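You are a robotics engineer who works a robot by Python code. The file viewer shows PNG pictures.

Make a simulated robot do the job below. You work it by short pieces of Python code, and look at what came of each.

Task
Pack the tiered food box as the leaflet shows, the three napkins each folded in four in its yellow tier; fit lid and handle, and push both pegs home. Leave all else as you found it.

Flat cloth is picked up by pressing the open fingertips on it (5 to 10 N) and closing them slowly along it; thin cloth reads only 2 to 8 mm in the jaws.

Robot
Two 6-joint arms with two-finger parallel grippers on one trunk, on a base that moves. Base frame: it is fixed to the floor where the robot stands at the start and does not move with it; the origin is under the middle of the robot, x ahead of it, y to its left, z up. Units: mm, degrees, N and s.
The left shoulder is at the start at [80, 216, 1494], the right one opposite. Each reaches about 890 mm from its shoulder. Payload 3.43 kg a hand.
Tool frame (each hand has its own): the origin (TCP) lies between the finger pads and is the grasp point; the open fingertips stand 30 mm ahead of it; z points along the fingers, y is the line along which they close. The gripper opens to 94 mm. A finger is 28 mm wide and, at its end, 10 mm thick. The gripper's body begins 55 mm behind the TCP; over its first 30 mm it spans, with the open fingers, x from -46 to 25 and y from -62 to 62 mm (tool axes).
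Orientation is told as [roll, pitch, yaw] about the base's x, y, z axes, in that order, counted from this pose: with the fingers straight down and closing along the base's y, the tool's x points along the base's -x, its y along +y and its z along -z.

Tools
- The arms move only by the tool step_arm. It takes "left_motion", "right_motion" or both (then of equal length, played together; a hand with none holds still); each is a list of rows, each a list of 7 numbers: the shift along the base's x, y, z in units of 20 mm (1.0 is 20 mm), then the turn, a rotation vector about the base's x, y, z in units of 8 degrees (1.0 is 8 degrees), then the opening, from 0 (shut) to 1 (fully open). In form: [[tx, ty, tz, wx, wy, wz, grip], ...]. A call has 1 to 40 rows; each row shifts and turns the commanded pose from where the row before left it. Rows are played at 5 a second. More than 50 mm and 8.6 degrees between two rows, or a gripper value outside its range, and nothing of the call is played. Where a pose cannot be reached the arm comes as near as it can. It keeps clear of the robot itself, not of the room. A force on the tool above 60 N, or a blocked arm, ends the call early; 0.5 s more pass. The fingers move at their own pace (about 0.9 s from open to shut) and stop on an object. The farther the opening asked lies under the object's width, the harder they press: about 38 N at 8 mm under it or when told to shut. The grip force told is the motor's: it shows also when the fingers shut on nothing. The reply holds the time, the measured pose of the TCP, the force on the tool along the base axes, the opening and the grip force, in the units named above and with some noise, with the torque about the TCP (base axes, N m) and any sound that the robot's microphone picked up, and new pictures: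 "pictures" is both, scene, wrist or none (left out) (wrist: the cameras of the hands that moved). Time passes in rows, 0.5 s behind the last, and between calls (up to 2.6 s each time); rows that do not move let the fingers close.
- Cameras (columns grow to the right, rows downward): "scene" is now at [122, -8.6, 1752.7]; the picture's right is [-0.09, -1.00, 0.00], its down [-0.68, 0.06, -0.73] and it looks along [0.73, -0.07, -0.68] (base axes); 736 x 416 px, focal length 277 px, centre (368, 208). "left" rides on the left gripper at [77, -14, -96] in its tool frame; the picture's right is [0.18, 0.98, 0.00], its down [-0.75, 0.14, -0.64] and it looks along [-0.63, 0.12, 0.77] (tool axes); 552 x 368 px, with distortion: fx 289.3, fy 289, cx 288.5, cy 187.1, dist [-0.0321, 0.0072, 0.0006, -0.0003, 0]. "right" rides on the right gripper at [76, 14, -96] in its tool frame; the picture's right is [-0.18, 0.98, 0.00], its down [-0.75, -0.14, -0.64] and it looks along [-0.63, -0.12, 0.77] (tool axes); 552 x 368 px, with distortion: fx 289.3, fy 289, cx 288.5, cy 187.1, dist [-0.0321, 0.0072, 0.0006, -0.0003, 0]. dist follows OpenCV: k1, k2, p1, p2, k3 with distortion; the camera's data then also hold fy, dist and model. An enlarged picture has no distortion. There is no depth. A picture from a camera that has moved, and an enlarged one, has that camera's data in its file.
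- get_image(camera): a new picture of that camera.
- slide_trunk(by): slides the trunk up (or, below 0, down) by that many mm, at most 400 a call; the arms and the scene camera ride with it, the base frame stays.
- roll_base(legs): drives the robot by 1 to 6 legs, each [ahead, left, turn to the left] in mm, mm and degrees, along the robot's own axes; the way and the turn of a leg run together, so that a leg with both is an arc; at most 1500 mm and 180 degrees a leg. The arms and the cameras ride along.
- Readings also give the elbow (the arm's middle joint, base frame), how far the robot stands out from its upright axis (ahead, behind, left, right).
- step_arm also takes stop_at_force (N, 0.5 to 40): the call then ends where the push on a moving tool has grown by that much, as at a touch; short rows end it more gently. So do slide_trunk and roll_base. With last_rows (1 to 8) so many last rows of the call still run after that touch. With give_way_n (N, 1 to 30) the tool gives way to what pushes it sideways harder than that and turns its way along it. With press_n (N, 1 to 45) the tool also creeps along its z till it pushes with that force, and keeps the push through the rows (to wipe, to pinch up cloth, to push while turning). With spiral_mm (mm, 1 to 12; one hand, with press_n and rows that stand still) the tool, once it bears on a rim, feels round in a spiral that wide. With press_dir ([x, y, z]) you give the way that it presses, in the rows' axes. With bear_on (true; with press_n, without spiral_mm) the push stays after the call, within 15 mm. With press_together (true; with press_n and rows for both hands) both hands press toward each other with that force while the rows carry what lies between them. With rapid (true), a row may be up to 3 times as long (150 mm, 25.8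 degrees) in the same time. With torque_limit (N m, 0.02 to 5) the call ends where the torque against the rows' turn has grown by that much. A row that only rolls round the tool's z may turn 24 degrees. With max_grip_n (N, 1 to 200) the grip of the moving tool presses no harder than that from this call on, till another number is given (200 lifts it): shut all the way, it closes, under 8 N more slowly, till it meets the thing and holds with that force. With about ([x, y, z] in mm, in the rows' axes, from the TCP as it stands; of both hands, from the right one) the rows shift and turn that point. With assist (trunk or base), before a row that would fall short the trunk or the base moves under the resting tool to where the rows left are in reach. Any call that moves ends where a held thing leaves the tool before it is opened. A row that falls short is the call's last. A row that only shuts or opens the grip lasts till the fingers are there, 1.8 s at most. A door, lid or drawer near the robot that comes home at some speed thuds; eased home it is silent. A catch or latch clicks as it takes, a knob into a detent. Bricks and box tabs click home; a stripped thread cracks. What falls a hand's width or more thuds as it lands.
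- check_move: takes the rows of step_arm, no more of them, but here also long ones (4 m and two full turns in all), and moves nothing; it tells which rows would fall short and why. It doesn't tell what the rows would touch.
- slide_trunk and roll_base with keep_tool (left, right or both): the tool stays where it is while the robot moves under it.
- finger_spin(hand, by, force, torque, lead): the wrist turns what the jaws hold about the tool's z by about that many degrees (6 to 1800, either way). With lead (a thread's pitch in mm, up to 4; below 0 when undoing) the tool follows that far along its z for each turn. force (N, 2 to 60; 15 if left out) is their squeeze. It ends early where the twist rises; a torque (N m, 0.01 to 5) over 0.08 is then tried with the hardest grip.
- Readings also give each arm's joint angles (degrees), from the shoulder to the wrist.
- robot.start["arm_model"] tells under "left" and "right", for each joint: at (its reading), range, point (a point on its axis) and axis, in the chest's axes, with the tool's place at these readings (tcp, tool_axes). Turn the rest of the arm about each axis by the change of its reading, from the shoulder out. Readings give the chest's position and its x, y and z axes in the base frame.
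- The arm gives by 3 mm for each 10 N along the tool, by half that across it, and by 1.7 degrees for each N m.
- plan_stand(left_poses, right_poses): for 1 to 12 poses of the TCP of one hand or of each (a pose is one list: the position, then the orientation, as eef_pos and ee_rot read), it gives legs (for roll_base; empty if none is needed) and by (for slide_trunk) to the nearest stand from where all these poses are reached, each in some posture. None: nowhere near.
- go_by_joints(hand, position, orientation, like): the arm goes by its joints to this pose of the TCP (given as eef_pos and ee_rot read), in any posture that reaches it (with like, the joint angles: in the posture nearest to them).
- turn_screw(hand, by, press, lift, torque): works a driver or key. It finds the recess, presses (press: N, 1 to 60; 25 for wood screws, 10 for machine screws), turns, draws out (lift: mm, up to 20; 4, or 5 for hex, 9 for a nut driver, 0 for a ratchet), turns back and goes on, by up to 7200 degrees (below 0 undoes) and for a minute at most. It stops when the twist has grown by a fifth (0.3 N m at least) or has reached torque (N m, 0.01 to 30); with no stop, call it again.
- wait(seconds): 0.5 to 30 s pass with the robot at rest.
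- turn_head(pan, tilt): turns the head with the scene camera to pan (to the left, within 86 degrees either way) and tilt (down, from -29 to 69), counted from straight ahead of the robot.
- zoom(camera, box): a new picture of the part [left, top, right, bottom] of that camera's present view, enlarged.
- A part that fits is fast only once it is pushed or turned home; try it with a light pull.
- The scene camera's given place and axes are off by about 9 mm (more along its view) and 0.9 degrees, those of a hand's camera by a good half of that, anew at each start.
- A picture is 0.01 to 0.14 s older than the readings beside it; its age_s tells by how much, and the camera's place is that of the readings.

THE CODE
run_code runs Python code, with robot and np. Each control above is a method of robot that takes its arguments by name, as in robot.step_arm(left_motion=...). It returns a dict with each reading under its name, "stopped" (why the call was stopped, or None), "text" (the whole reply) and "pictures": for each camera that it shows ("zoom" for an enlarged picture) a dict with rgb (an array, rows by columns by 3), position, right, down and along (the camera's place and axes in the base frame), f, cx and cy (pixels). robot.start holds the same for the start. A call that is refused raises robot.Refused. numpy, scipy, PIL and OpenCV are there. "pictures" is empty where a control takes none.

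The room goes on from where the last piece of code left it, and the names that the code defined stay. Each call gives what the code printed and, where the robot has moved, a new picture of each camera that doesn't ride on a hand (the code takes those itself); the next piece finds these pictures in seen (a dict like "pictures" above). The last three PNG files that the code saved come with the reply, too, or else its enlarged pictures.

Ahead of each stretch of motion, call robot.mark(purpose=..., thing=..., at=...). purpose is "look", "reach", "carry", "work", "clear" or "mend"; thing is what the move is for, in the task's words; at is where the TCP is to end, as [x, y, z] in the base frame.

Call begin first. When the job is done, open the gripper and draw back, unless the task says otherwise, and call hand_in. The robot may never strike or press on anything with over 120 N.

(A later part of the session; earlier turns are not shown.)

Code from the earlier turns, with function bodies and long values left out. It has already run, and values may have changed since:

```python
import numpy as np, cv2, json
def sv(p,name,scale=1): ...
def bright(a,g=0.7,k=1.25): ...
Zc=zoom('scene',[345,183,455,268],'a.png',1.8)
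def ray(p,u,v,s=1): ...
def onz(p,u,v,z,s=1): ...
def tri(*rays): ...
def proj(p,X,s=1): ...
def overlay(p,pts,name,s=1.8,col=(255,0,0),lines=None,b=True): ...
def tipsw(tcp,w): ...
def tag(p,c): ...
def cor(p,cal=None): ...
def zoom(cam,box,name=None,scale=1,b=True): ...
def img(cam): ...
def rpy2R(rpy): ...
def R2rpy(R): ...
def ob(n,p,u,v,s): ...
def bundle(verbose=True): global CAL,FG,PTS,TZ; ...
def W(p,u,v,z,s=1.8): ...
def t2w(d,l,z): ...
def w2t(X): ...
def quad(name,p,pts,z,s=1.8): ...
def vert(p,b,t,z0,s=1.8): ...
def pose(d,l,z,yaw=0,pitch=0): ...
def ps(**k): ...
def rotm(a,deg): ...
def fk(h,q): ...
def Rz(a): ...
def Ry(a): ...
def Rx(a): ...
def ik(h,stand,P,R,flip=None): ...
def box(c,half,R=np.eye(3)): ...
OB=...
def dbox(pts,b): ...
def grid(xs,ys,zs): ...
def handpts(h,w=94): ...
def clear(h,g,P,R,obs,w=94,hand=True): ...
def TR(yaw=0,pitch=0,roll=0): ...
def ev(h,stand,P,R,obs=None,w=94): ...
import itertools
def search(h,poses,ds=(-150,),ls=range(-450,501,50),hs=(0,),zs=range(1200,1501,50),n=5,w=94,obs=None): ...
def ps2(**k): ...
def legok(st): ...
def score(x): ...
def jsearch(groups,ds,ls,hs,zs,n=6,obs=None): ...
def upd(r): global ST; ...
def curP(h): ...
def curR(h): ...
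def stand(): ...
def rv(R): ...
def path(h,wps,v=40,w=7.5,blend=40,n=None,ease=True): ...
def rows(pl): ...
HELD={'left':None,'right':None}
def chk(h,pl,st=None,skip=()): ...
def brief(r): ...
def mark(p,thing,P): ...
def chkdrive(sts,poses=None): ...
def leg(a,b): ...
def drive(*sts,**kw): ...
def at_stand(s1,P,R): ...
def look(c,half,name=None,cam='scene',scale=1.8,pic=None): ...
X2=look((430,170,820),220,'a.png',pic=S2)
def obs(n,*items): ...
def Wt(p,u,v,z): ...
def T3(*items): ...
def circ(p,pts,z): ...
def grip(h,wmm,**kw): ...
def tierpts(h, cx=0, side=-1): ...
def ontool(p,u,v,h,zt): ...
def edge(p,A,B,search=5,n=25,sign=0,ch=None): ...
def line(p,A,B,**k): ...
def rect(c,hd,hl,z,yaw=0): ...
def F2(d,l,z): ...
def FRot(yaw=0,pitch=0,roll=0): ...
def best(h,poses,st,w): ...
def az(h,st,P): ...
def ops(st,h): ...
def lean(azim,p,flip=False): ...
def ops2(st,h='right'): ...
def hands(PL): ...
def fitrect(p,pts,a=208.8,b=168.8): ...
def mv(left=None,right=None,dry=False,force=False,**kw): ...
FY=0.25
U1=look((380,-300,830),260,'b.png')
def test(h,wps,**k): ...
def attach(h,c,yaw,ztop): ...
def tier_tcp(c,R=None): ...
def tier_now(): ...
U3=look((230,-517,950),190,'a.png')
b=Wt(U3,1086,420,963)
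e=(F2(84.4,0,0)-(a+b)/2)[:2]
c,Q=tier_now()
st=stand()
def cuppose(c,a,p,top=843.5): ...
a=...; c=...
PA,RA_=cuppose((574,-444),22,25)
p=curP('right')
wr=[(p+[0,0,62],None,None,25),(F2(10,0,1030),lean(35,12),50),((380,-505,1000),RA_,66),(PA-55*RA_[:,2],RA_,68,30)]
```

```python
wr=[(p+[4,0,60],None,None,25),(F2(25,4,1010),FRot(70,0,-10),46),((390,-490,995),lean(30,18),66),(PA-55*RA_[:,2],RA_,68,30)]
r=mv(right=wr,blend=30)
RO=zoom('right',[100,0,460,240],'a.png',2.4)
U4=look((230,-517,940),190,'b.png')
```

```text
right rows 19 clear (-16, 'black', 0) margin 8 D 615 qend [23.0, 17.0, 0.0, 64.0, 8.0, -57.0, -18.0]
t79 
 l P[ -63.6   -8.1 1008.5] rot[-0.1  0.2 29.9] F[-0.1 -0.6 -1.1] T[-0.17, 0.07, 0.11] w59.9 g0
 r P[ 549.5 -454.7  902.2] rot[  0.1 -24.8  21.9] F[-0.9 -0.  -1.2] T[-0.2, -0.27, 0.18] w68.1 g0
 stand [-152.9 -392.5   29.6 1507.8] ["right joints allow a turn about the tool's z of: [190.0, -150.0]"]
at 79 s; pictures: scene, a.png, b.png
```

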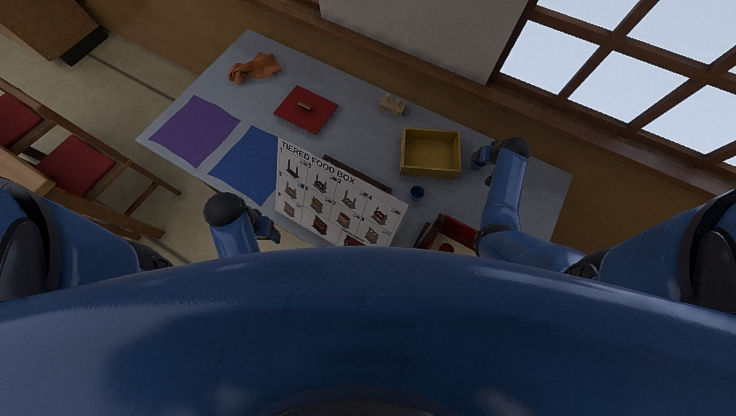

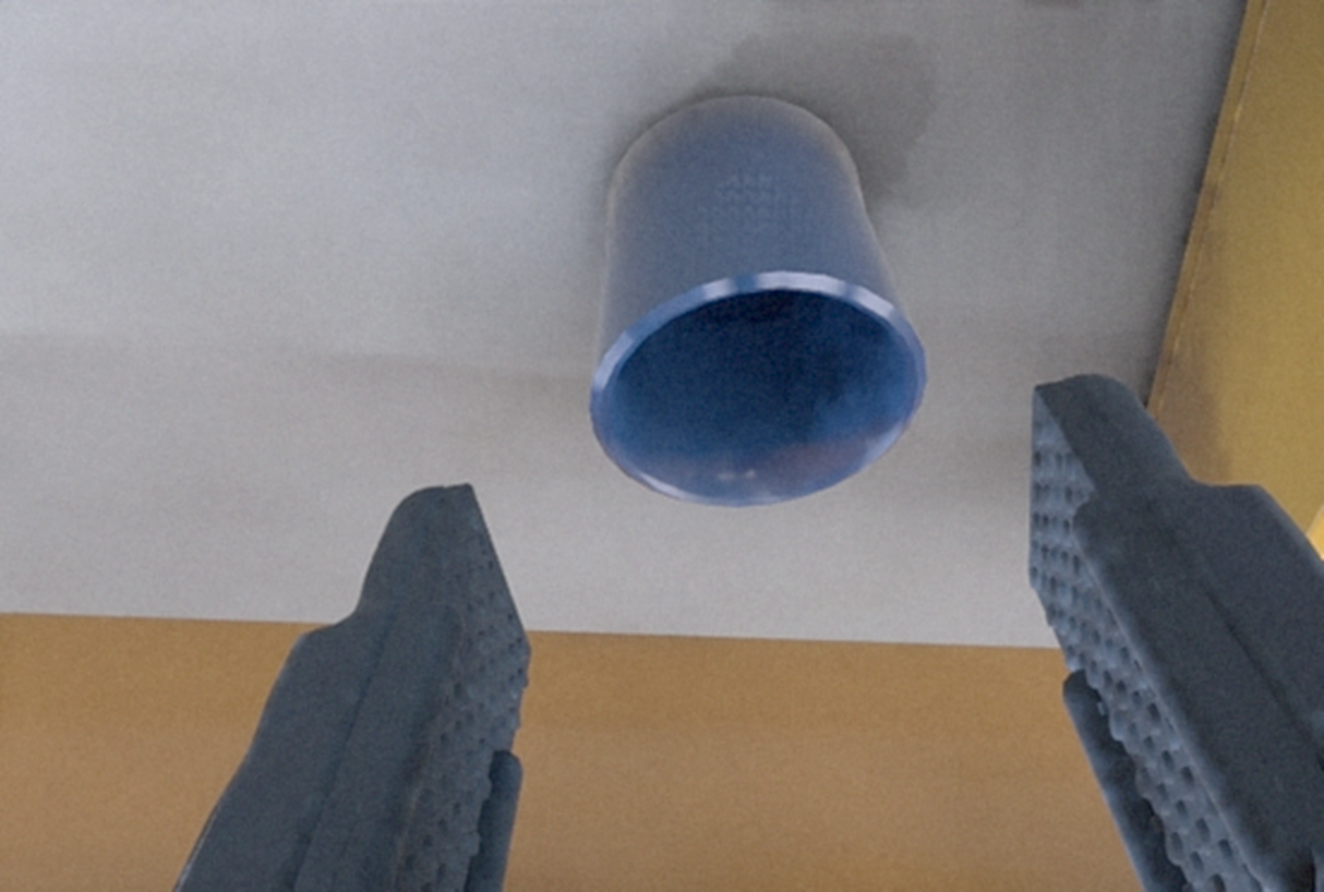

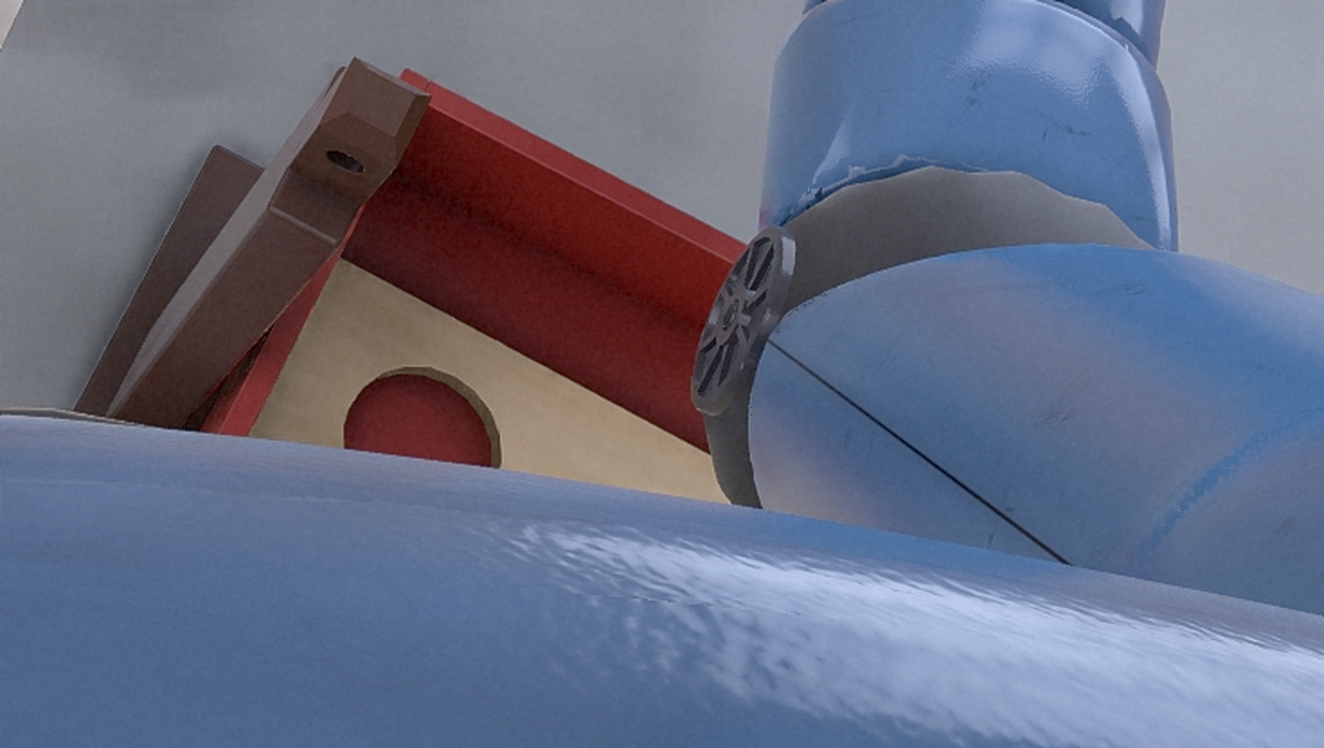

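```python
rim=[(589,405),(612,350),(690,293),(780,271),(870,290),(927,370),(890,450),(740,506),(640,484)]
for z in(843,845,847): print(z,circ(RO,rim,z))
print('foot',circ(RO,[(610,185),(640,135),(690,104),(745,95),(800,106),(845,150)],802.8))
print('red FL',Wt(U4,405,68,950.5),'hole',circ(U4,[(344,435),(360,392),(410,367),(465,385),(495,425),(500,462)],903))
```

```text
843 (array([ 573.7, -443.1]), np.float64(52.5))
845 (array([ 571.5, -443.9]), np.float64(51.6))
847 (array([ 569.3, -444.8]), np.float64(50.6))
foot (array([ 571.2, -444.4]), np.float64(42.6))
red FL [ 272.7 -412.9  950.5] hole (array([ 188.7, -471. ]), np.float64(46.3))
at 79 s; pictures: none, as the robot has not moved
```

```python
PA,RA_=cuppose((571.3,-444.2),22,25,845.3)
r=mv(right=[(PA,RA_,64)],v=18,quiet=True)
r=grip('right',0,max_grip_n=12)
RP=zoom('right',[100,40,460,280],'a.png',2.4)
HELD['right']=np.array([[22*np.cos(t),22*np.sin(t),z] for t in np.arange(0,6.28,.785) for z in(0,-42.5)])@lean(0,25)+[0,0,9]
for a in(-30,-45,-60):
    P2,R2=cuppose(F2(0,-46.7,0)[:2],a,25,957)
    wr=[(PA+[0,0,50],None,None,25),(*cuppose((420,-490),15,25,1010),None),(*cuppose(F2(50,-15,0)[:2],a*.7,25,1012),None),(P2+[0,0,50],R2,None,25),(P2,R2,None,20)]
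    print(a); PL=mv(right=wr,dry=True,blend=25,skip=('black',))
```

```text
t81 
 l P[ -63.5   -8.  1008.5] rot[-0.1  0.2 29.9] F[-0.1 -0.7 -1.1] T[-0.16, 0.08, 0.11] w59.9 g0
 r P[ 567.1 -445.9  853.2] rot[  0.1 -24.8  22. ] F[-1.3  0.7 -1. ] T[-0.12, -0.25, 0.15] w65.1 g0
 stand [-152.8 -392.3   29.6 1507.8] ["right joints allow a turn about the tool's z of: [190.0, -150.0]"]
t82 
 l P[ -63.7   -8.  1008.5] rot[-0.1  0.2 29.9] F[-0.2 -0.6 -1.2] T[-0.18, 0.05, 0.11] w59.9 g0
 r P[ 567.  -446.3  853.3] rot[  0.1 -25.3  21.9] F[-0.9  0.5 -1.1] T[-0.19, -0.36, 0.14] w51.1 g10
 stand [-153.2 -392.4   29.6 1507.8] ["right joints allow a turn about the tool's z of: [190.0, -150.0]"]
-30
right rows 18 clear (11, 'postR', 16) margin 11 D 662 qend [16.0, -43.0, 0.0, 128.0, -18.0, -67.0, 48.0]
right hand would fall short: row 14, 15, 16 (row 14: the arm would meet the robot's body; short by 5.0 mm and 1.0 degrees; no clear posture reaches the last pose from here; it does with the base 100.0 mm ahead and 0.0 to the left; it does with the tool turned by [-13.0, 4.0, -6.0] degrees about the base axes; with assist the robot looks for a place from which the rows are in reach)
-45
right rows 19 clear (17, 'postR', 17) margin 12 D 662 qend [8.0, -40.0, 0.0, 127.0, -23.0, -77.0, 70.0]
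every row is in reach
-60
right rows 21 clear (13, 'postL', 15) margin 13 D 662 qend [5.0, -36.0, 0.0, 125.0, -25.0, -87.0, 85.0]
every row is in reach
at 82 s; pictures: scene, a.png
```

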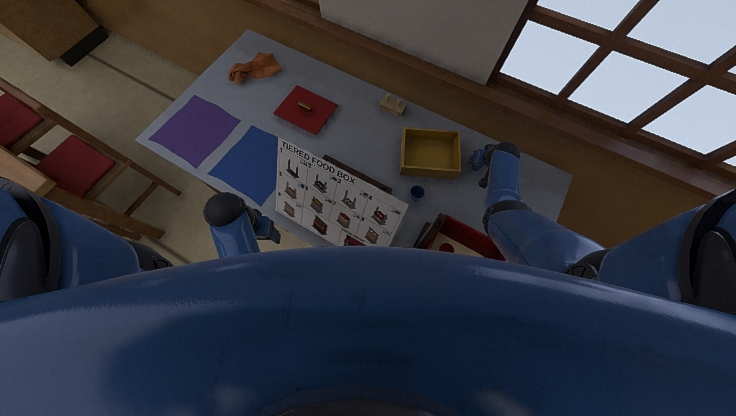

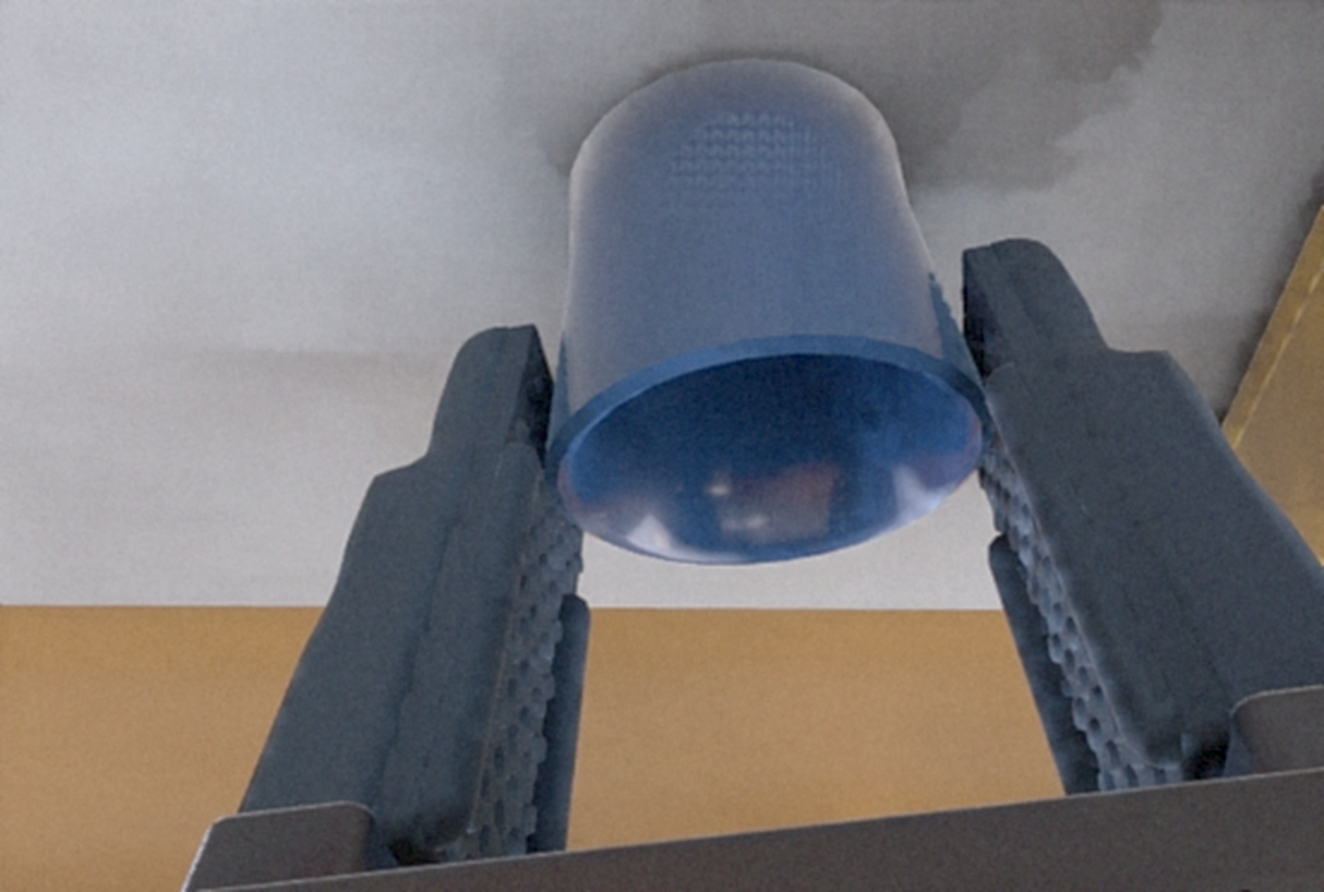

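```python
a=-47
P2,R2=cuppose(F2(0,-46.7,0)[:2],a,25,957)
wr=[(PA+[0,0,50],None,None,25),(*cuppose((420,-490),15,25,1010),None),(*cuppose(F2(50,-18,0)[:2],a*.7,25,1012),None),(P2+[0,0,50],R2,None,25),(P2,R2,None,20)]
mark('carry','cup',P2-[0,0,20])
r=mv(right=wr,blend=25,skip=('black',))
RQ=zoom('right',[100,0,460,240],'a.png',2.4)
```

```text
right rows 19 clear (18, 'postR', 17) margin 12 D 662 qend [8.0, -40.0, 0.0, 127.0, -24.0, -78.0, 72.0]
t86 
 l P[ -63.9   -8.1 1008.6] rot[-0.1  0.1 29.9] F[ 0.6 -1.4 -2. ] T[-0.03, 0.14, 0.08] w59.9 g0
 r P[ 186.2 -561.9  964.7] rot[ -0.  -25.  -47.2] F[1.3 1.3 1.9] T[-0.01, 0.22, 0.16] w51.1 g10
 stand [-153.3 -392.5   29.6 1507.8] ["right joints allow a turn about the tool's z of: [100.0, -240.0]"]
at 86 s; pictures: scene, a.png
```

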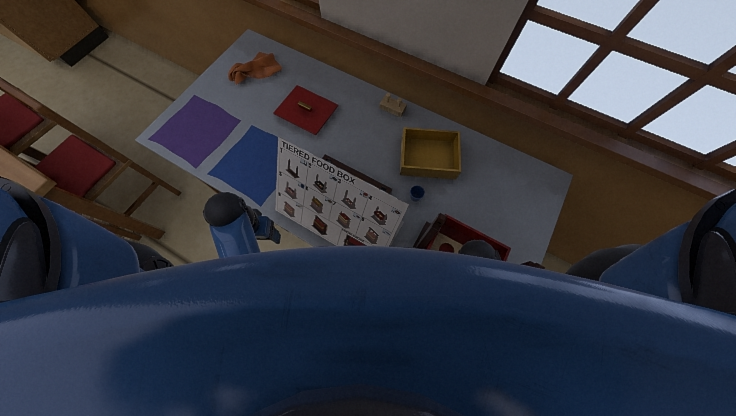

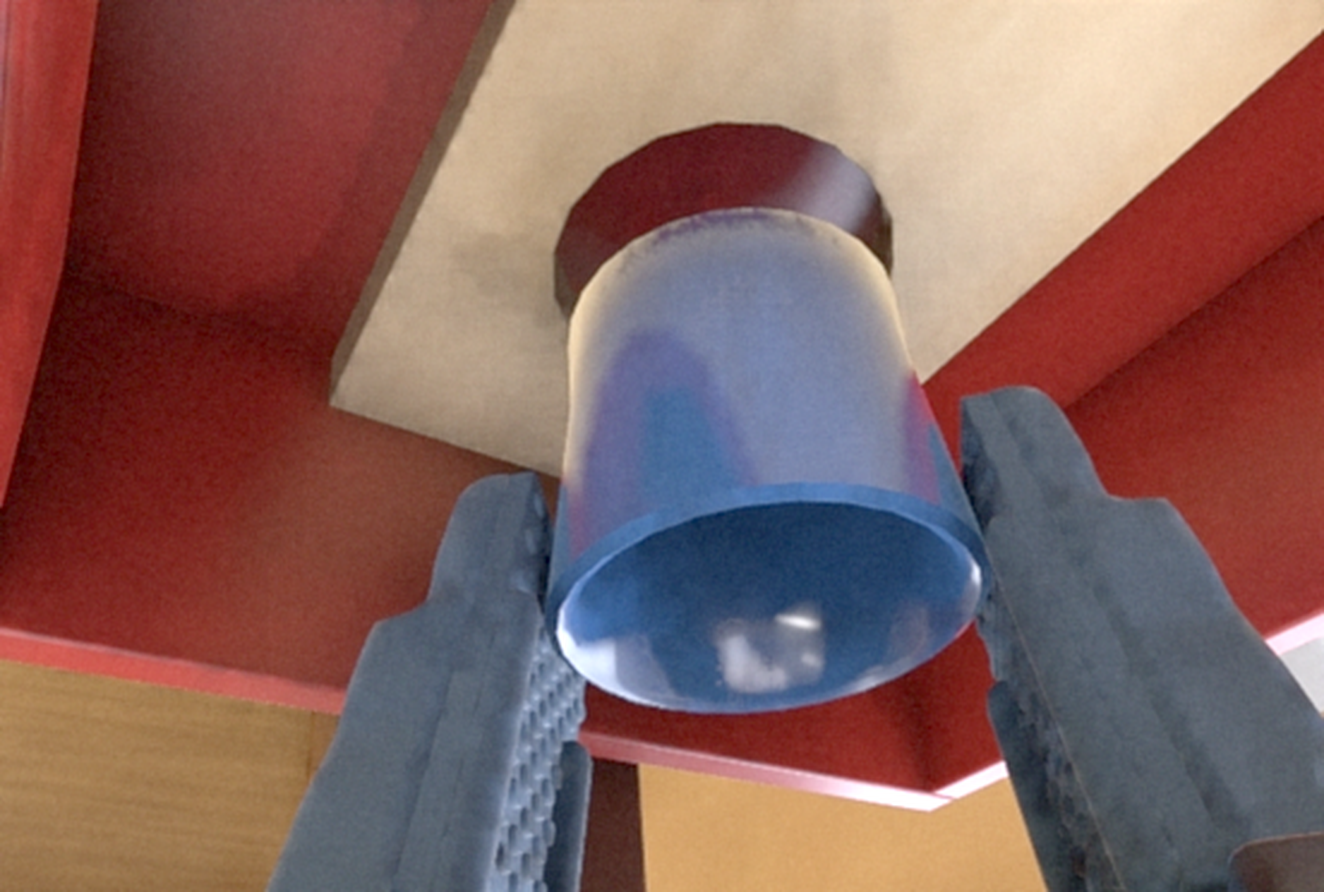

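```python
zb=curP('right')[2]-(853.3-802.8)
for z in(902.5,904): print(z,circ(RQ,[(555,290),(556,250),(572,210),(610,165),(660,136),(720,123),(780,126),(835,147),(875,185),(892,225),(891,270)],z))
f=circ(RQ,[(572,315),(595,272),(640,236),(700,213),(750,208),(800,213),(850,236),(885,272)],zb); print('foot',zb,f,'red FR',Wt(RQ,931,811,950.5),F2(84.4,-104.4,0))
```

```text
902.5 (array([ 187.8, -563.8]), np.float64(46.6))
904 (array([ 186.9, -562.7]), np.float64(46.0))
foot 914.2 (array([ 188.3, -564.5]), np.float64(43.8)) red FR [ 273.2 -621.   950.5] [ 273.2 -621.9    0. ]
at 86 s; pictures: none, as the robot has not moved
```

```python
p=curP('right')+[-0.4,0.5,0]
r=mv(right=[(p+[0,0,-6],None,None),(p+[0,0,-25],None,None)],v=4,ease=False,blend=0,stop_at_force=6,quiet=True,skip=('black',))
RR1=zoom('right',[100,0,460,240],'a.png',2.0)
print('cup bottom z',curP('right')[2]-50.5)
```

```text
t88 STOPPED: stopped in row 7 (right hand): the force on the tool changed by as much as was asked; the commanded pose now lies on the row's line, as far along as the tool got 
 l P[ -63.8   -8.1 1008.5] rot[-0.1  0.2 29.9] F[-0.8  1.4 -1.2] T[-0.41, -0.01, 0.09] w59.9 g0
 r P[ 185.4 -561.3  945.5] rot[ -0.  -25.  -47.2] F[ 0.7 -0.2  3.7] T[0.12, 0.22, 0.2] w51.1 g9
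 stand [-153.2 -392.5   29.6 1507.7] ["right joints allow a turn about the tool's z of: [90.0, -240.0]", "stopped in row 7 (right hand): the force on the tool changed by as much as was asked; the commanded pose now lies on the row's line, as far along as the tool got"]
cup bottom z 895.0
at 88 s; pictures: scene, a.png
```

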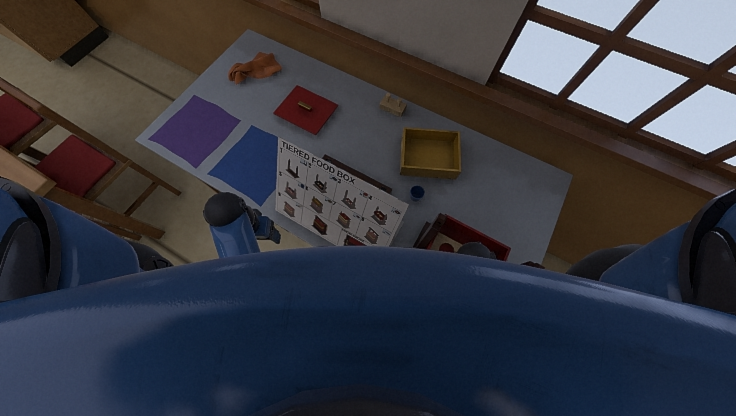

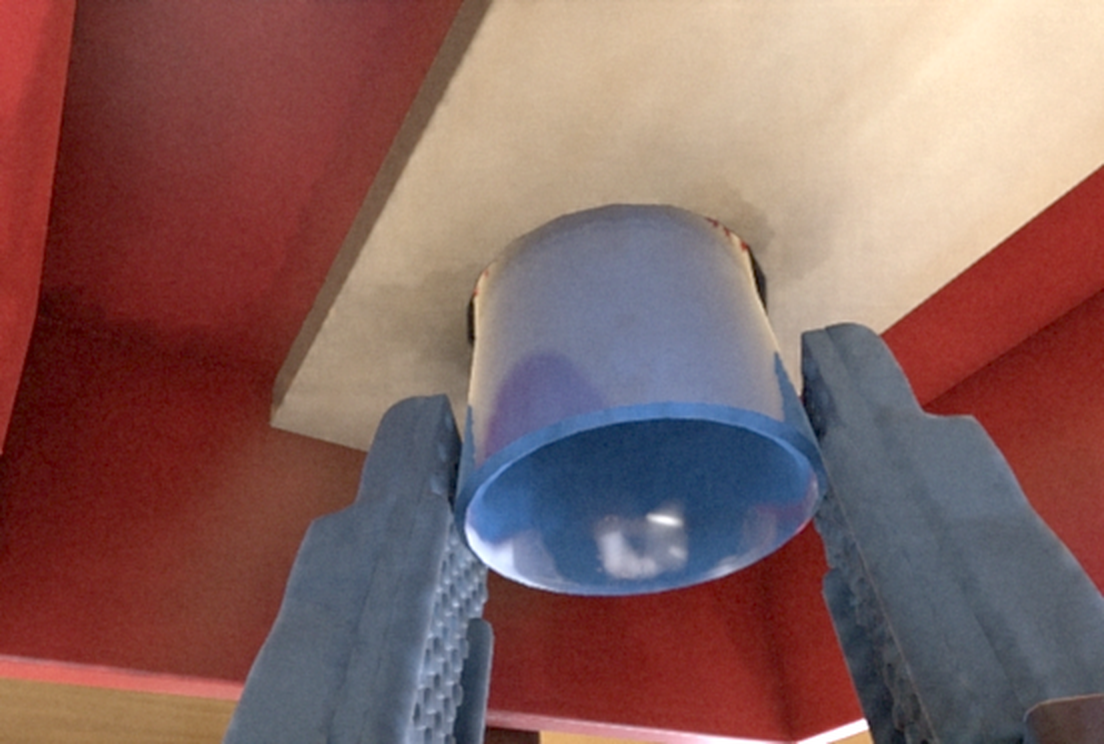

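```python
HELD['right']=None
mark('clear','cup',curP('right')+[0,0,60])
r=grip('right',60)
PB,RB_=cuppose((343.9,-303.2),103,40,845.3)
p=curP('right')
wr=[(p+[-5,5,58],None,None,25),(F2(75,-10,1015),lean(-15,22),None),((375,-455,1000),lean(60,28),66),((368,-375,935),RB_,None),(PB-50*RB_[:,2],RB_,68,30)]
PL=mv(right=wr,blend=30,dry=True)
print(chk('right',PL['right'][5:]))
```

```text
t89 
 l P[ -63.9   -8.1 1008.6] rot[-0.1  0.1 29.9] F[-0.9  1.4 -1.2] T[-0.41, -0.03, 0.09] w59.9 g0
 r P[ 185.3 -561.3  945.2] rot[ -0.  -25.  -47.2] F[ 1.  -0.1  2.5] T[0.11, 0.24, 0.21] w59.9 g0
 stand [-153.3 -392.5   29.6 1507.7] ["right joints allow a turn about the tool's z of: [90.0, -240.0]"]
right rows 26 clear (-11, 'black', 0) margin 13 D 588 qend [18.0, 4.0, 0.0, 74.0, 40.0, -82.0, -99.0]
right hand would fall short: row 7, 8, 9, 10, 11, 12, 13, 14, 15, 16, 17, 18, 19, 20, 21, 22, 23 (row 7: the arm would meet the robot's body; short by 7.0 mm and 3.0 degrees; another posture of the arm reaches the last pose; with assist the robot looks for a place from which the rows are in reach)
rows 21 clear (33, 'postR', 0) margin 14 D 588 qend [18.0, 4.0, 0.0, 74.0, 40.0, -82.0, -99.0]
at 89 s; pictures: scene
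```

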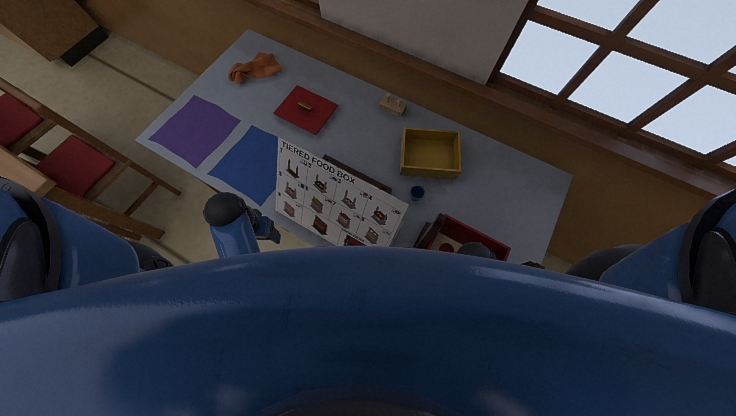

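```python
wr=[(p+[-5,8,58],None,None,25),(F2(80,8,1012),lean(-25,15),None),((380,-450,1000),lean(55,25),66),((368,-375,935),RB_,None),(PB-50*RB_[:,2],RB_,68,30)]
PL=mv(right=wr,blend=30,dry=True); print(chk('right',PL['right'][4:]))
mark('reach','cup',PB)
r=mv(right=wr,blend=30,quiet=True)
RS=zoom('right',[100,0,460,240],'a.png',2.4)
U5=look((230,-517,940),190,'b.png')
```

```text
right rows 26 clear (-11, 'black', 0) margin 14 D 588 qend [18.0, 4.0, 0.0, 74.0, 40.0, -82.0, -99.0]
every row is in reach
rows 22 clear (22, 'postL', 1) margin 14 D 588 qend [18.0, 4.0, 0.0, 74.0, 40.0, -82.0, -99.0]
t95 
 l P[ -63.9   -8.1 1008.6] rot[-0.1  0.1 29.9] F[-0.7 -0.8 -0.2] T[-0.16, -0.03, 0.04] w59.9 g0
 r P[ 353.1 -339.9  890.6] rot[ -0.4 -40.1 103.2] F[-1.3 -0.1 -0.6] T[0.06, -0.33, 0.06] w66.2 g0
 stand [-153.4 -392.5   29.6 1507.8] ["right joints allow a turn about the tool's z of: [270.0, -70.0]"]
at 95 s; pictures: scene, a.png, b.png
```

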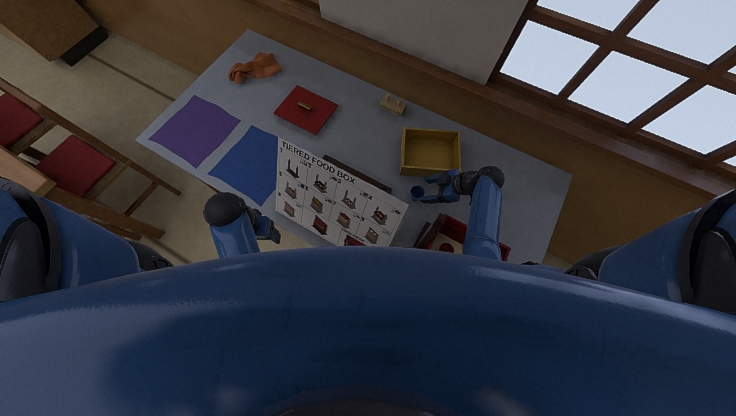

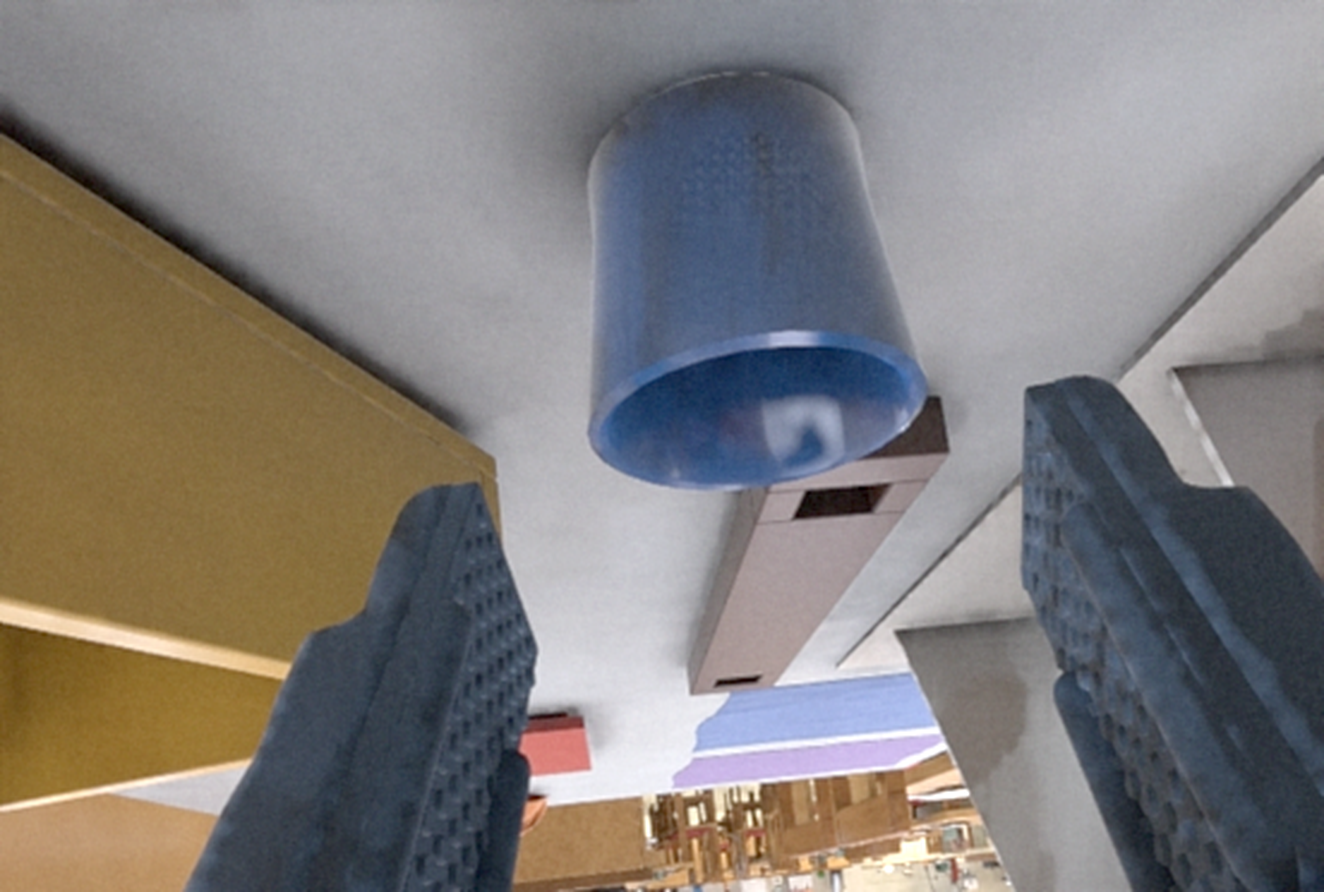

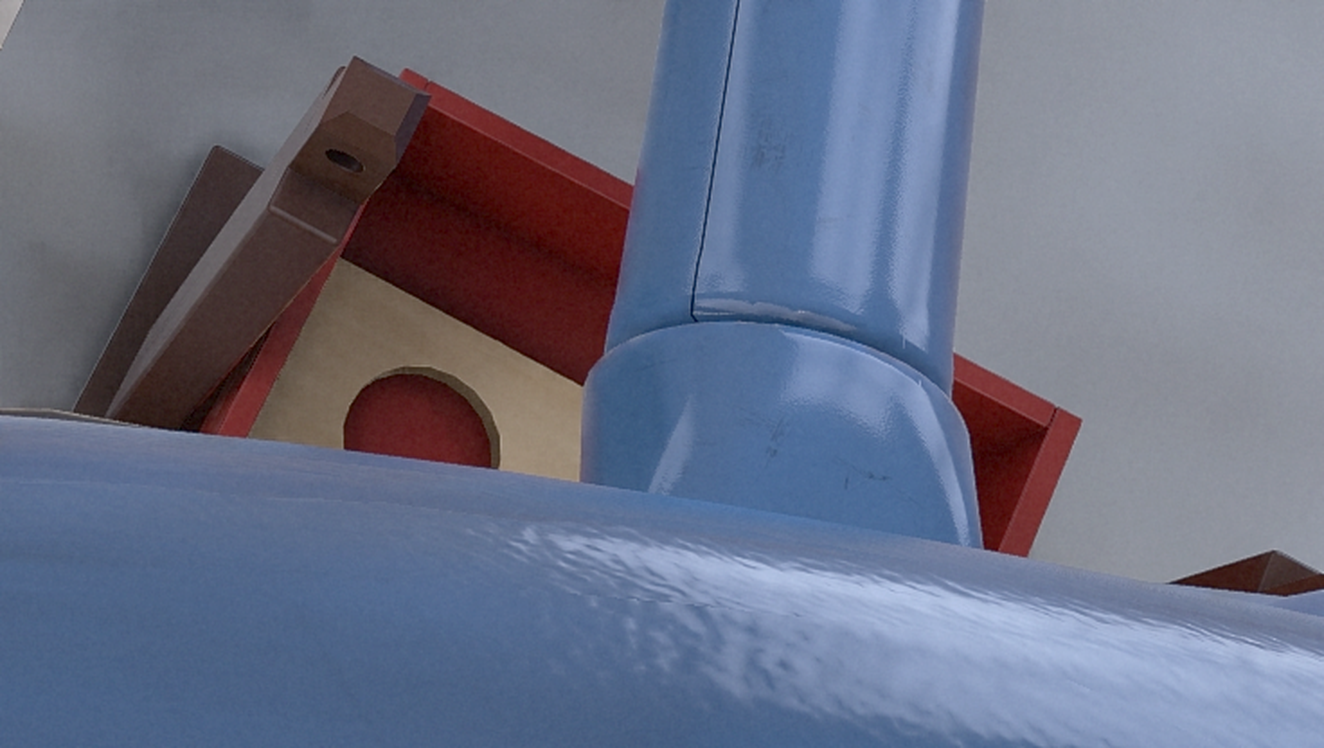

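```python
rim=[(587,435),(610,397),(690,352),(790,330),(880,342),(927,390),(880,450),(710,490),(630,477)]
c1=circ(RS,rim,845.3); c2=circ(RS,[(589,175),(615,125),(670,86),(740,71),(800,79),(850,115)],802.8); print(c1,c2,circ(U1,[(566,436),(703,436),(635,375),(635,497)],845.3))
cB=(c1[0]+c2[0])/2
PB,RB_=cuppose(cB,103,40,845.3)
P2,R2=cuppose(F2(0,46.7,0)[:2],0,40,957)
wB=[(PB+[0,0,55],None,None,25),(*cuppose((385,-400),70,40,985),None),(*cuppose((330,-485),10,40,1010),None),(*cuppose(F2(30,35,0)[:2],0,40,1010),None),(P2+[0,0,48],R2,None,25),(P2,R2,None,20)]
test('right',[(PB,RB_,None)]+wB,blend=20)
r=mv(right=[(PB,RB_,64)],v=18,quiet=True)
r=grip('right',0,max_grip_n=12)
HELD['right']=np.array([[22*np.cos(t),22*np.sin(t),z] for t in np.arange(0,6.28,.785) for z in(0,-42.5)])@lean(0,40)+[0,0,9]
PL=mv(right=wB,dry=True,blend=25); print(chk('right',PL['right'][:-4]),chk('right',PL['right'][-5:],skip=('black',)))
print('handle',Wt(RS,941,397,802.8),T3((RS,948,453),(U1,386,455)),T3((RS,690,695),(Zc,484,655),(X2,924,716)))
```

```text
(array([ 344.6, -304.4]), np.float64(51.5)) (array([ 344.7, -304. ]), np.float64(42.9)) (array([ 343.9, -303.1]), np.float64(51.6))
21 right hand would fall short: row 12, 13, 14, 15, 16, 17, 18, 19, 20 (row 12: the arm would meet the robot's body; short by 14.0 mm and 8.0 degrees; another posture of the arm reaches the last pose; with assist the robot looks for a place from which the rows are in reach)
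t96 
 l P[ -63.8   -8.1 1008.6] rot[-0.1  0.2 29.9] F[-0.8 -0.9 -0.2] T[-0.14, -0.04, 0.04] w59.9 g0
 r P[ 346.2 -309.7  852.4] rot[  0.3 -40.  102.8] F[-1.2 -0.5  1.1] T[-0.11, -0.28, -0.03] w63.3 g0
 stand [-153.2 -392.4   29.6 1507.8] ["right joints allow a turn about the tool's z of: [270.0, -70.0]"]
t98 
 l P[ -63.8   -8.1 1008.6] rot[-0.1  0.2 29.9] F[-0.7 -1.  -0.1] T[-0.13, -0.04, 0.05] w59.9 g0
 r P[ 346.3 -309.8  852.3] rot[  0.3 -39.6 102.8] F[-1.4 -0.5  0.1] T[-0.1, -0.31, -0.04] w50.0 g10
 stand [-153.1 -392.5   29.6 1507.8] ["right joints allow a turn about the tool's z of: [270.0, -70.0]"]
right rows 22 clear (-36, 'held-black', 22) margin 15 D 619 qend [-39.0, -45.0, 0.0, 122.0, -40.0, -67.0, 81.0]
right hand would fall short: row 12, 13, 14, 15, 16, 17, 18, 19, 20 (row 12: the arm would meet the robot's body; short by 12.0 mm and 7.0 degrees; another posture of the arm reaches the last pose; with assist the robot looks for a place from which the rows are in reach)
rows 18 clear (16, 'held-black', 18) margin 15 D 619 qend [-19.0, -46.0, 0.0, 132.0, -33.0, -62.0, 58.0] rows 4 clear (13, 'postL', 2) margin 15 D 394 qend [-39.0, -45.0, 0.0, 122.0, -40.0, -67.0, 81.0]
handle [ 281.6 -220.3  802.8] (array([ 291.1, -225.7,  823.7]), [6.9, 6.9]) (array([320.5,  76.8, 815.6]), [0.3, 0.5, 0.6])
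at 98 s; pictures: scene
```

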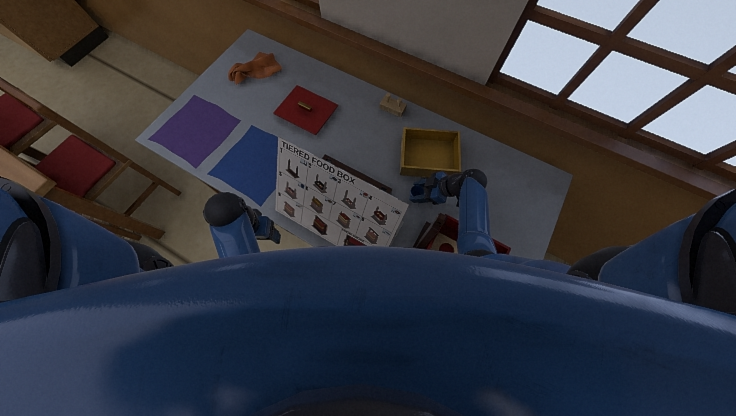

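```python
wB=[(PB+[0,0,55],None,None,25),(*cuppose((410,-385),58,40,975),None),(*cuppose((375,-478),0,40,1010),None),(*cuppose(F2(60,32,0)[:2],-4,40,1010),None),(P2+[0,0,48],R2,None,25),(P2,R2,None,20)]
PL=mv(right=wB,dry=True,blend=25); print(chk('right',PL['right'][:-4]))
mark('carry','cup',P2-[0,0,20])
r=mv(right=wB,blend=25,quiet=True)
RT_=zoom('right',[100,0,460,240],'a.png',2.4)
```

```text
right rows 25 clear (-36, 'held-black', 25) margin 15 D 619 qend [-39.0, -45.0, 0.0, 122.0, -40.0, -67.0, 81.0]
every row is in reach
rows 21 clear (15, 'held-black', 21) margin 15 D 619 qend [-21.0, -45.0, 0.0, 132.0, -34.0, -65.0, 61.0]
t103 
 l P[ -63.7   -8.3 1008.7] rot[-0.1  0.2 29.9] F[-0.4 -0.1 -0.5] T[-0.25, 0.01, -0.01] w59.9 g0
 r P[ 182.3 -471.4  964.1] rot[ -0.3 -40.4   0.1] F[-1.3 -0.8  1.7] T[0.09, -0.02, 0.48] w49.6 g11
 stand [-153.1 -392.8   29.6 1507.8] ["right joints allow a turn about the tool's z of: [90.0, -250.0]"]
at 103 s; pictures: scene, a.png
```

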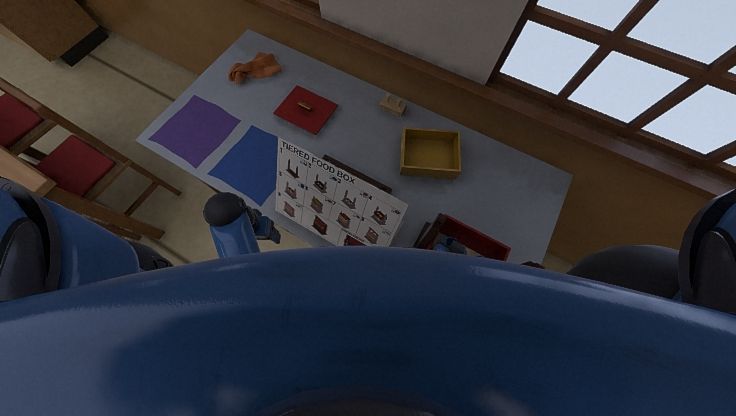

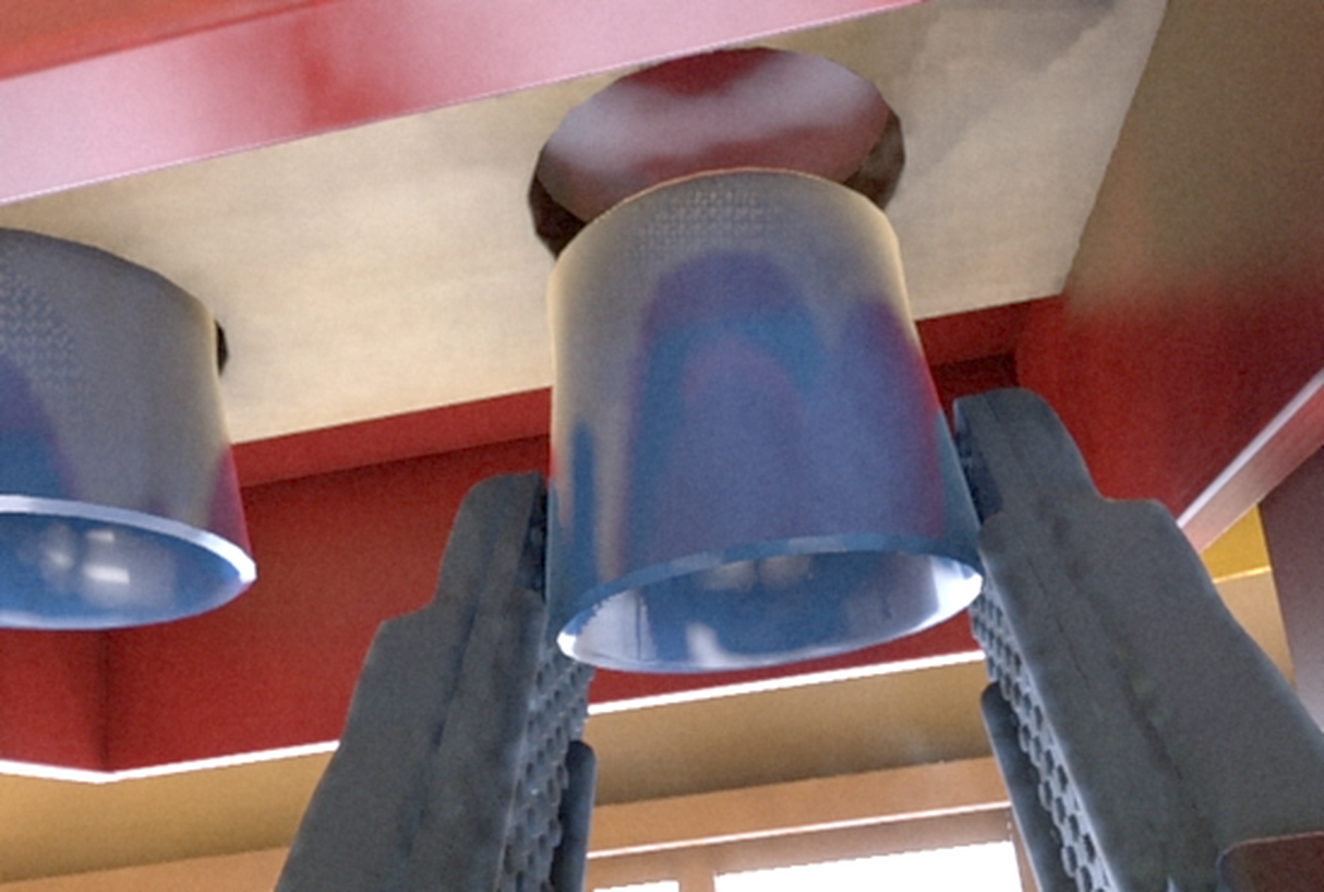

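```python
zb=curP('right')[2]-49.5
hh=circ(RT_,[(535,233),(528,200),(540,150),(575,108),(625,75),(700,50),(760,47),(820,58),(870,82),(902,122),(905,165),(885,210)],903)
f=circ(RT_,[(552,275),(580,232),(630,197),(690,174),(750,167),(810,174),(865,196),(893,230)],zb); rm=circ(RT_,[(546,635),(580,592),(680,560),(830,535),(940,541),(983,575),(930,627),(700,673),(590,664)],zb+42.5)
print(hh,f,rm)
e=hh[0]-f[0]; print(e); assert np.linalg.norm(e)<3
p=curP('right')+[*e,0]
r=mv(right=[(p+[0,0,-6],None,None),(p+[0,0,-25],None,None)],v=4,ease=False,blend=0,stop_at_force=6,quiet=True,skip=('black',))
RU=zoom('right',[0,0,552,368],'a.png',2.0)
print('cup bottom z',curP('right')[2]-49.5)
```

```text
(array([ 186.6, -470.8]), np.float64(46.5)) (array([ 187. , -471.5]), np.float64(41.8)) (array([ 186.3, -471.6]), np.float64(53.3))
[-0.5  0.7]
t105 STOPPED: stopped in row 7 (right hand): the force on the tool changed by as much as was asked; the commanded pose now lies on the row's line, as far along as the tool got 
 l P[ -63.9   -8.1 1008.5] rot[-0.1  0.2 29.9] F[ 0.2  0.4 -0.1] T[-0.28, 0.09, -0.02] w59.9 g0
 r P[ 181.8 -470.6  944.4] rot[ -0.3 -40.3   0.1] F[-0.4  0.6  2.9] T[-0.03, -0.04, 0.31] w49.6 g10
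 stand [-153.2 -392.4   29.6 1507.7] ["right joints allow a turn about the tool's z of: [90.0, -250.0]", "stopped in row 7 (right hand): the force on the tool changed by as much as was asked; the commanded pose now lies on the row's line, as far along as the tool got"]
cup bottom z 894.9
at 105 s; pictures: scene, a.png
```

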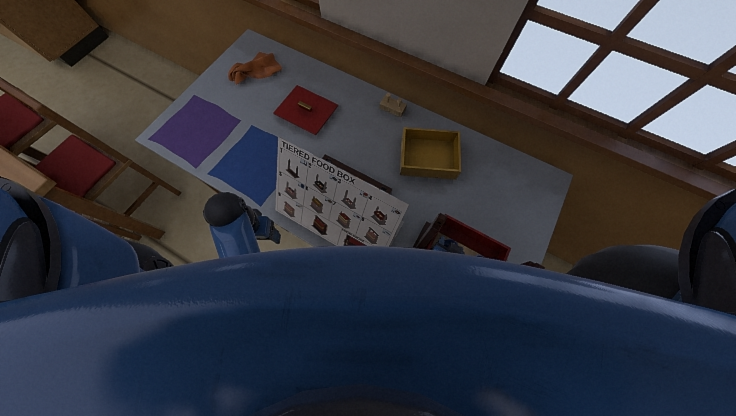

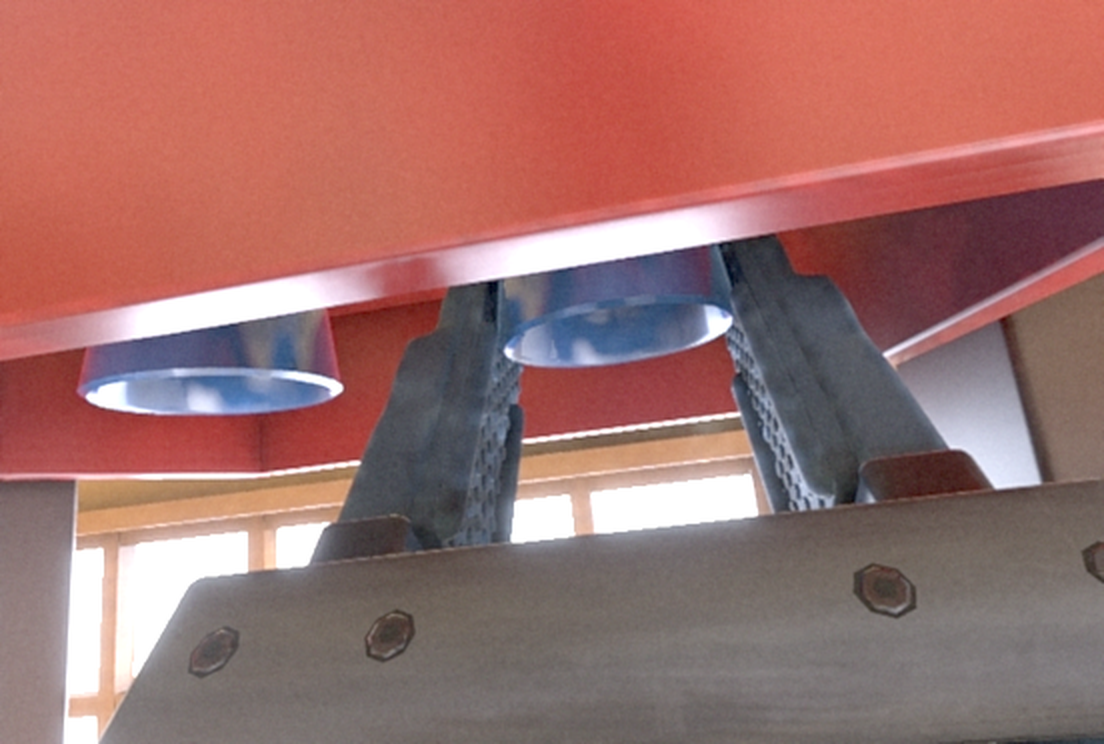

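```python
HELD['right']=None
mark('clear','cup',curP('right')+[0,0,60])
r=grip('right',58)
OB['leafback']=box((190,-103,870),(25,135,70))
YC=np.array([511.6,-270.6]); YY=25.3
yw=np.r_[YC,0]+Rz(YY)@[-80.5,0,0]; print(yw)
ob2={k:v for k,v in OB.items() if k not in('black','yellow')}
out=[]
for y in(90,-90):
  for st in itertools.product((-140,-170,-200),range(-340,-179,40),(-10,-20,-30,-40),(1480,1508)):
    poses=[((*yw[:2],z),TR(YY+y)) for z in(857,900,960,1030)]+[((400,-440,1032),TR(y+10)),(F2(110,0,1032),TR(y)),(F2(40,0,1020),TR(y)),(F2(0,0,1018),TR(y)),(F2(-81,0,1001),TR(y))]
    e=[ev('left',st,P,R,ob2,14) for P,R in poses]
    if all(e): out.append((min(score(x) for x in e),y,st,[(x['c'],x['k'][:5]) for x in e],min(x['m'] for x in e),e[-1]['q'][:2]))
for o in sorted(out,key=lambda x:-x[0])[:8]: print(o)
```

```text
t106 
 l P[ -63.8   -8.1 1008.6] rot[-0.1  0.2 29.9] F[ 0.2  0.4 -0.1] T[-0.28, 0.09, -0.02] w59.9 g0
 r P[ 181.9 -470.7  944.2] rot[ -0.3 -40.3   0.1] F[-0.7  0.8  2.3] T[-0.05, -0.05, 0.31] w57.7 g0
 stand [-153.2 -392.5   29.6 1507.7] ["right joints allow a turn about the tool's z of: [90.0, -250.0]"]
[ 438.8 -305.     0. ]
(6, 90, (-140, -340, -10, 1508), [(36, 'leaf'), (30, 'leaf'), (34, 'leaf'), (41, 'leaf'), (55, 'tenL'), (21, 'tenL'), (22, 'tenL'), (6, 'tenR'), (35, 'postR')], 8, [-61.0, 7.0])
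(6, 90, (-140, -340, -20, 1508), [(10, 'leaf'), (12, 'leaf'), (19, 'leaf'), (26, 'leaf'), (36, 'leaf'), (10, 'tenL'), (14, 'tenL'), (6, 'tenR'), (35, 'postR')], 6, [-54.0, 3.0])
(6, 90, (-140, -300, -10, 1480), [(16, 'leaf'), (11, 'leaf'), (16, 'leaf'), (22, 'leaf'), (45, 'leaf'), (18, 'tenL'), (14, 'tenL'), (6, 'tenR'), (35, 'postR')], 5, [-63.0, 14.0])
(6, 90, (-140, -300, -10, 1508), [(54, 'table'), (41, 'leaf'), (41, 'leaf'), (46, 'leaf'), (69, 'leaf'), (33, 'tenL'), (26, 'tenL'), (6, 'tenR'), (35, 'postR')], 9, [-63.0, 13.0])
(6, 90, (-140, -300, -20, 1508), [(20, 'leaf'), (18, 'leaf'), (23, 'leaf'), (29, 'leaf'), (45, 'leaf'), (21, 'tenL'), (17, 'tenL'), (6, 'tenR'), (35, 'postR')], 6, [-56.0, 8.0])
(6, 90, (-140, -260, -10, 1480), [(36, 'leaf'), (24, 'leaf'), (25, 'leaf'), (31, 'leaf'), (62, 'leaf'), (33, 'tenL'), (21, 'tenL'), (6, 'tenR'), (35, 'postR')], 8, [-64.0, 20.0])
(6, 90, (-140, -260, -20, 1508), [(34, 'leaf'), (27, 'leaf'), (29, 'leaf'), (34, 'leaf'), (58, 'leaf'), (33, 'tenL'), (23, 'tenL'), (6, 'tenR'), (35, 'postR')], 5, [-57.0, 15.0])
(6, 90, (-140, -260, -30, 1508), [(9, 'leaf'), (9, 'leaf'), (15, 'leaf'), (20, 'leaf'), (37, 'leaf'), (21, 'tenL'), (15, 'tenL'), (6, 'tenR'), (35, 'postR')], 2, [-50.0, 9.0])
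at 106 s; pictures: scene
```

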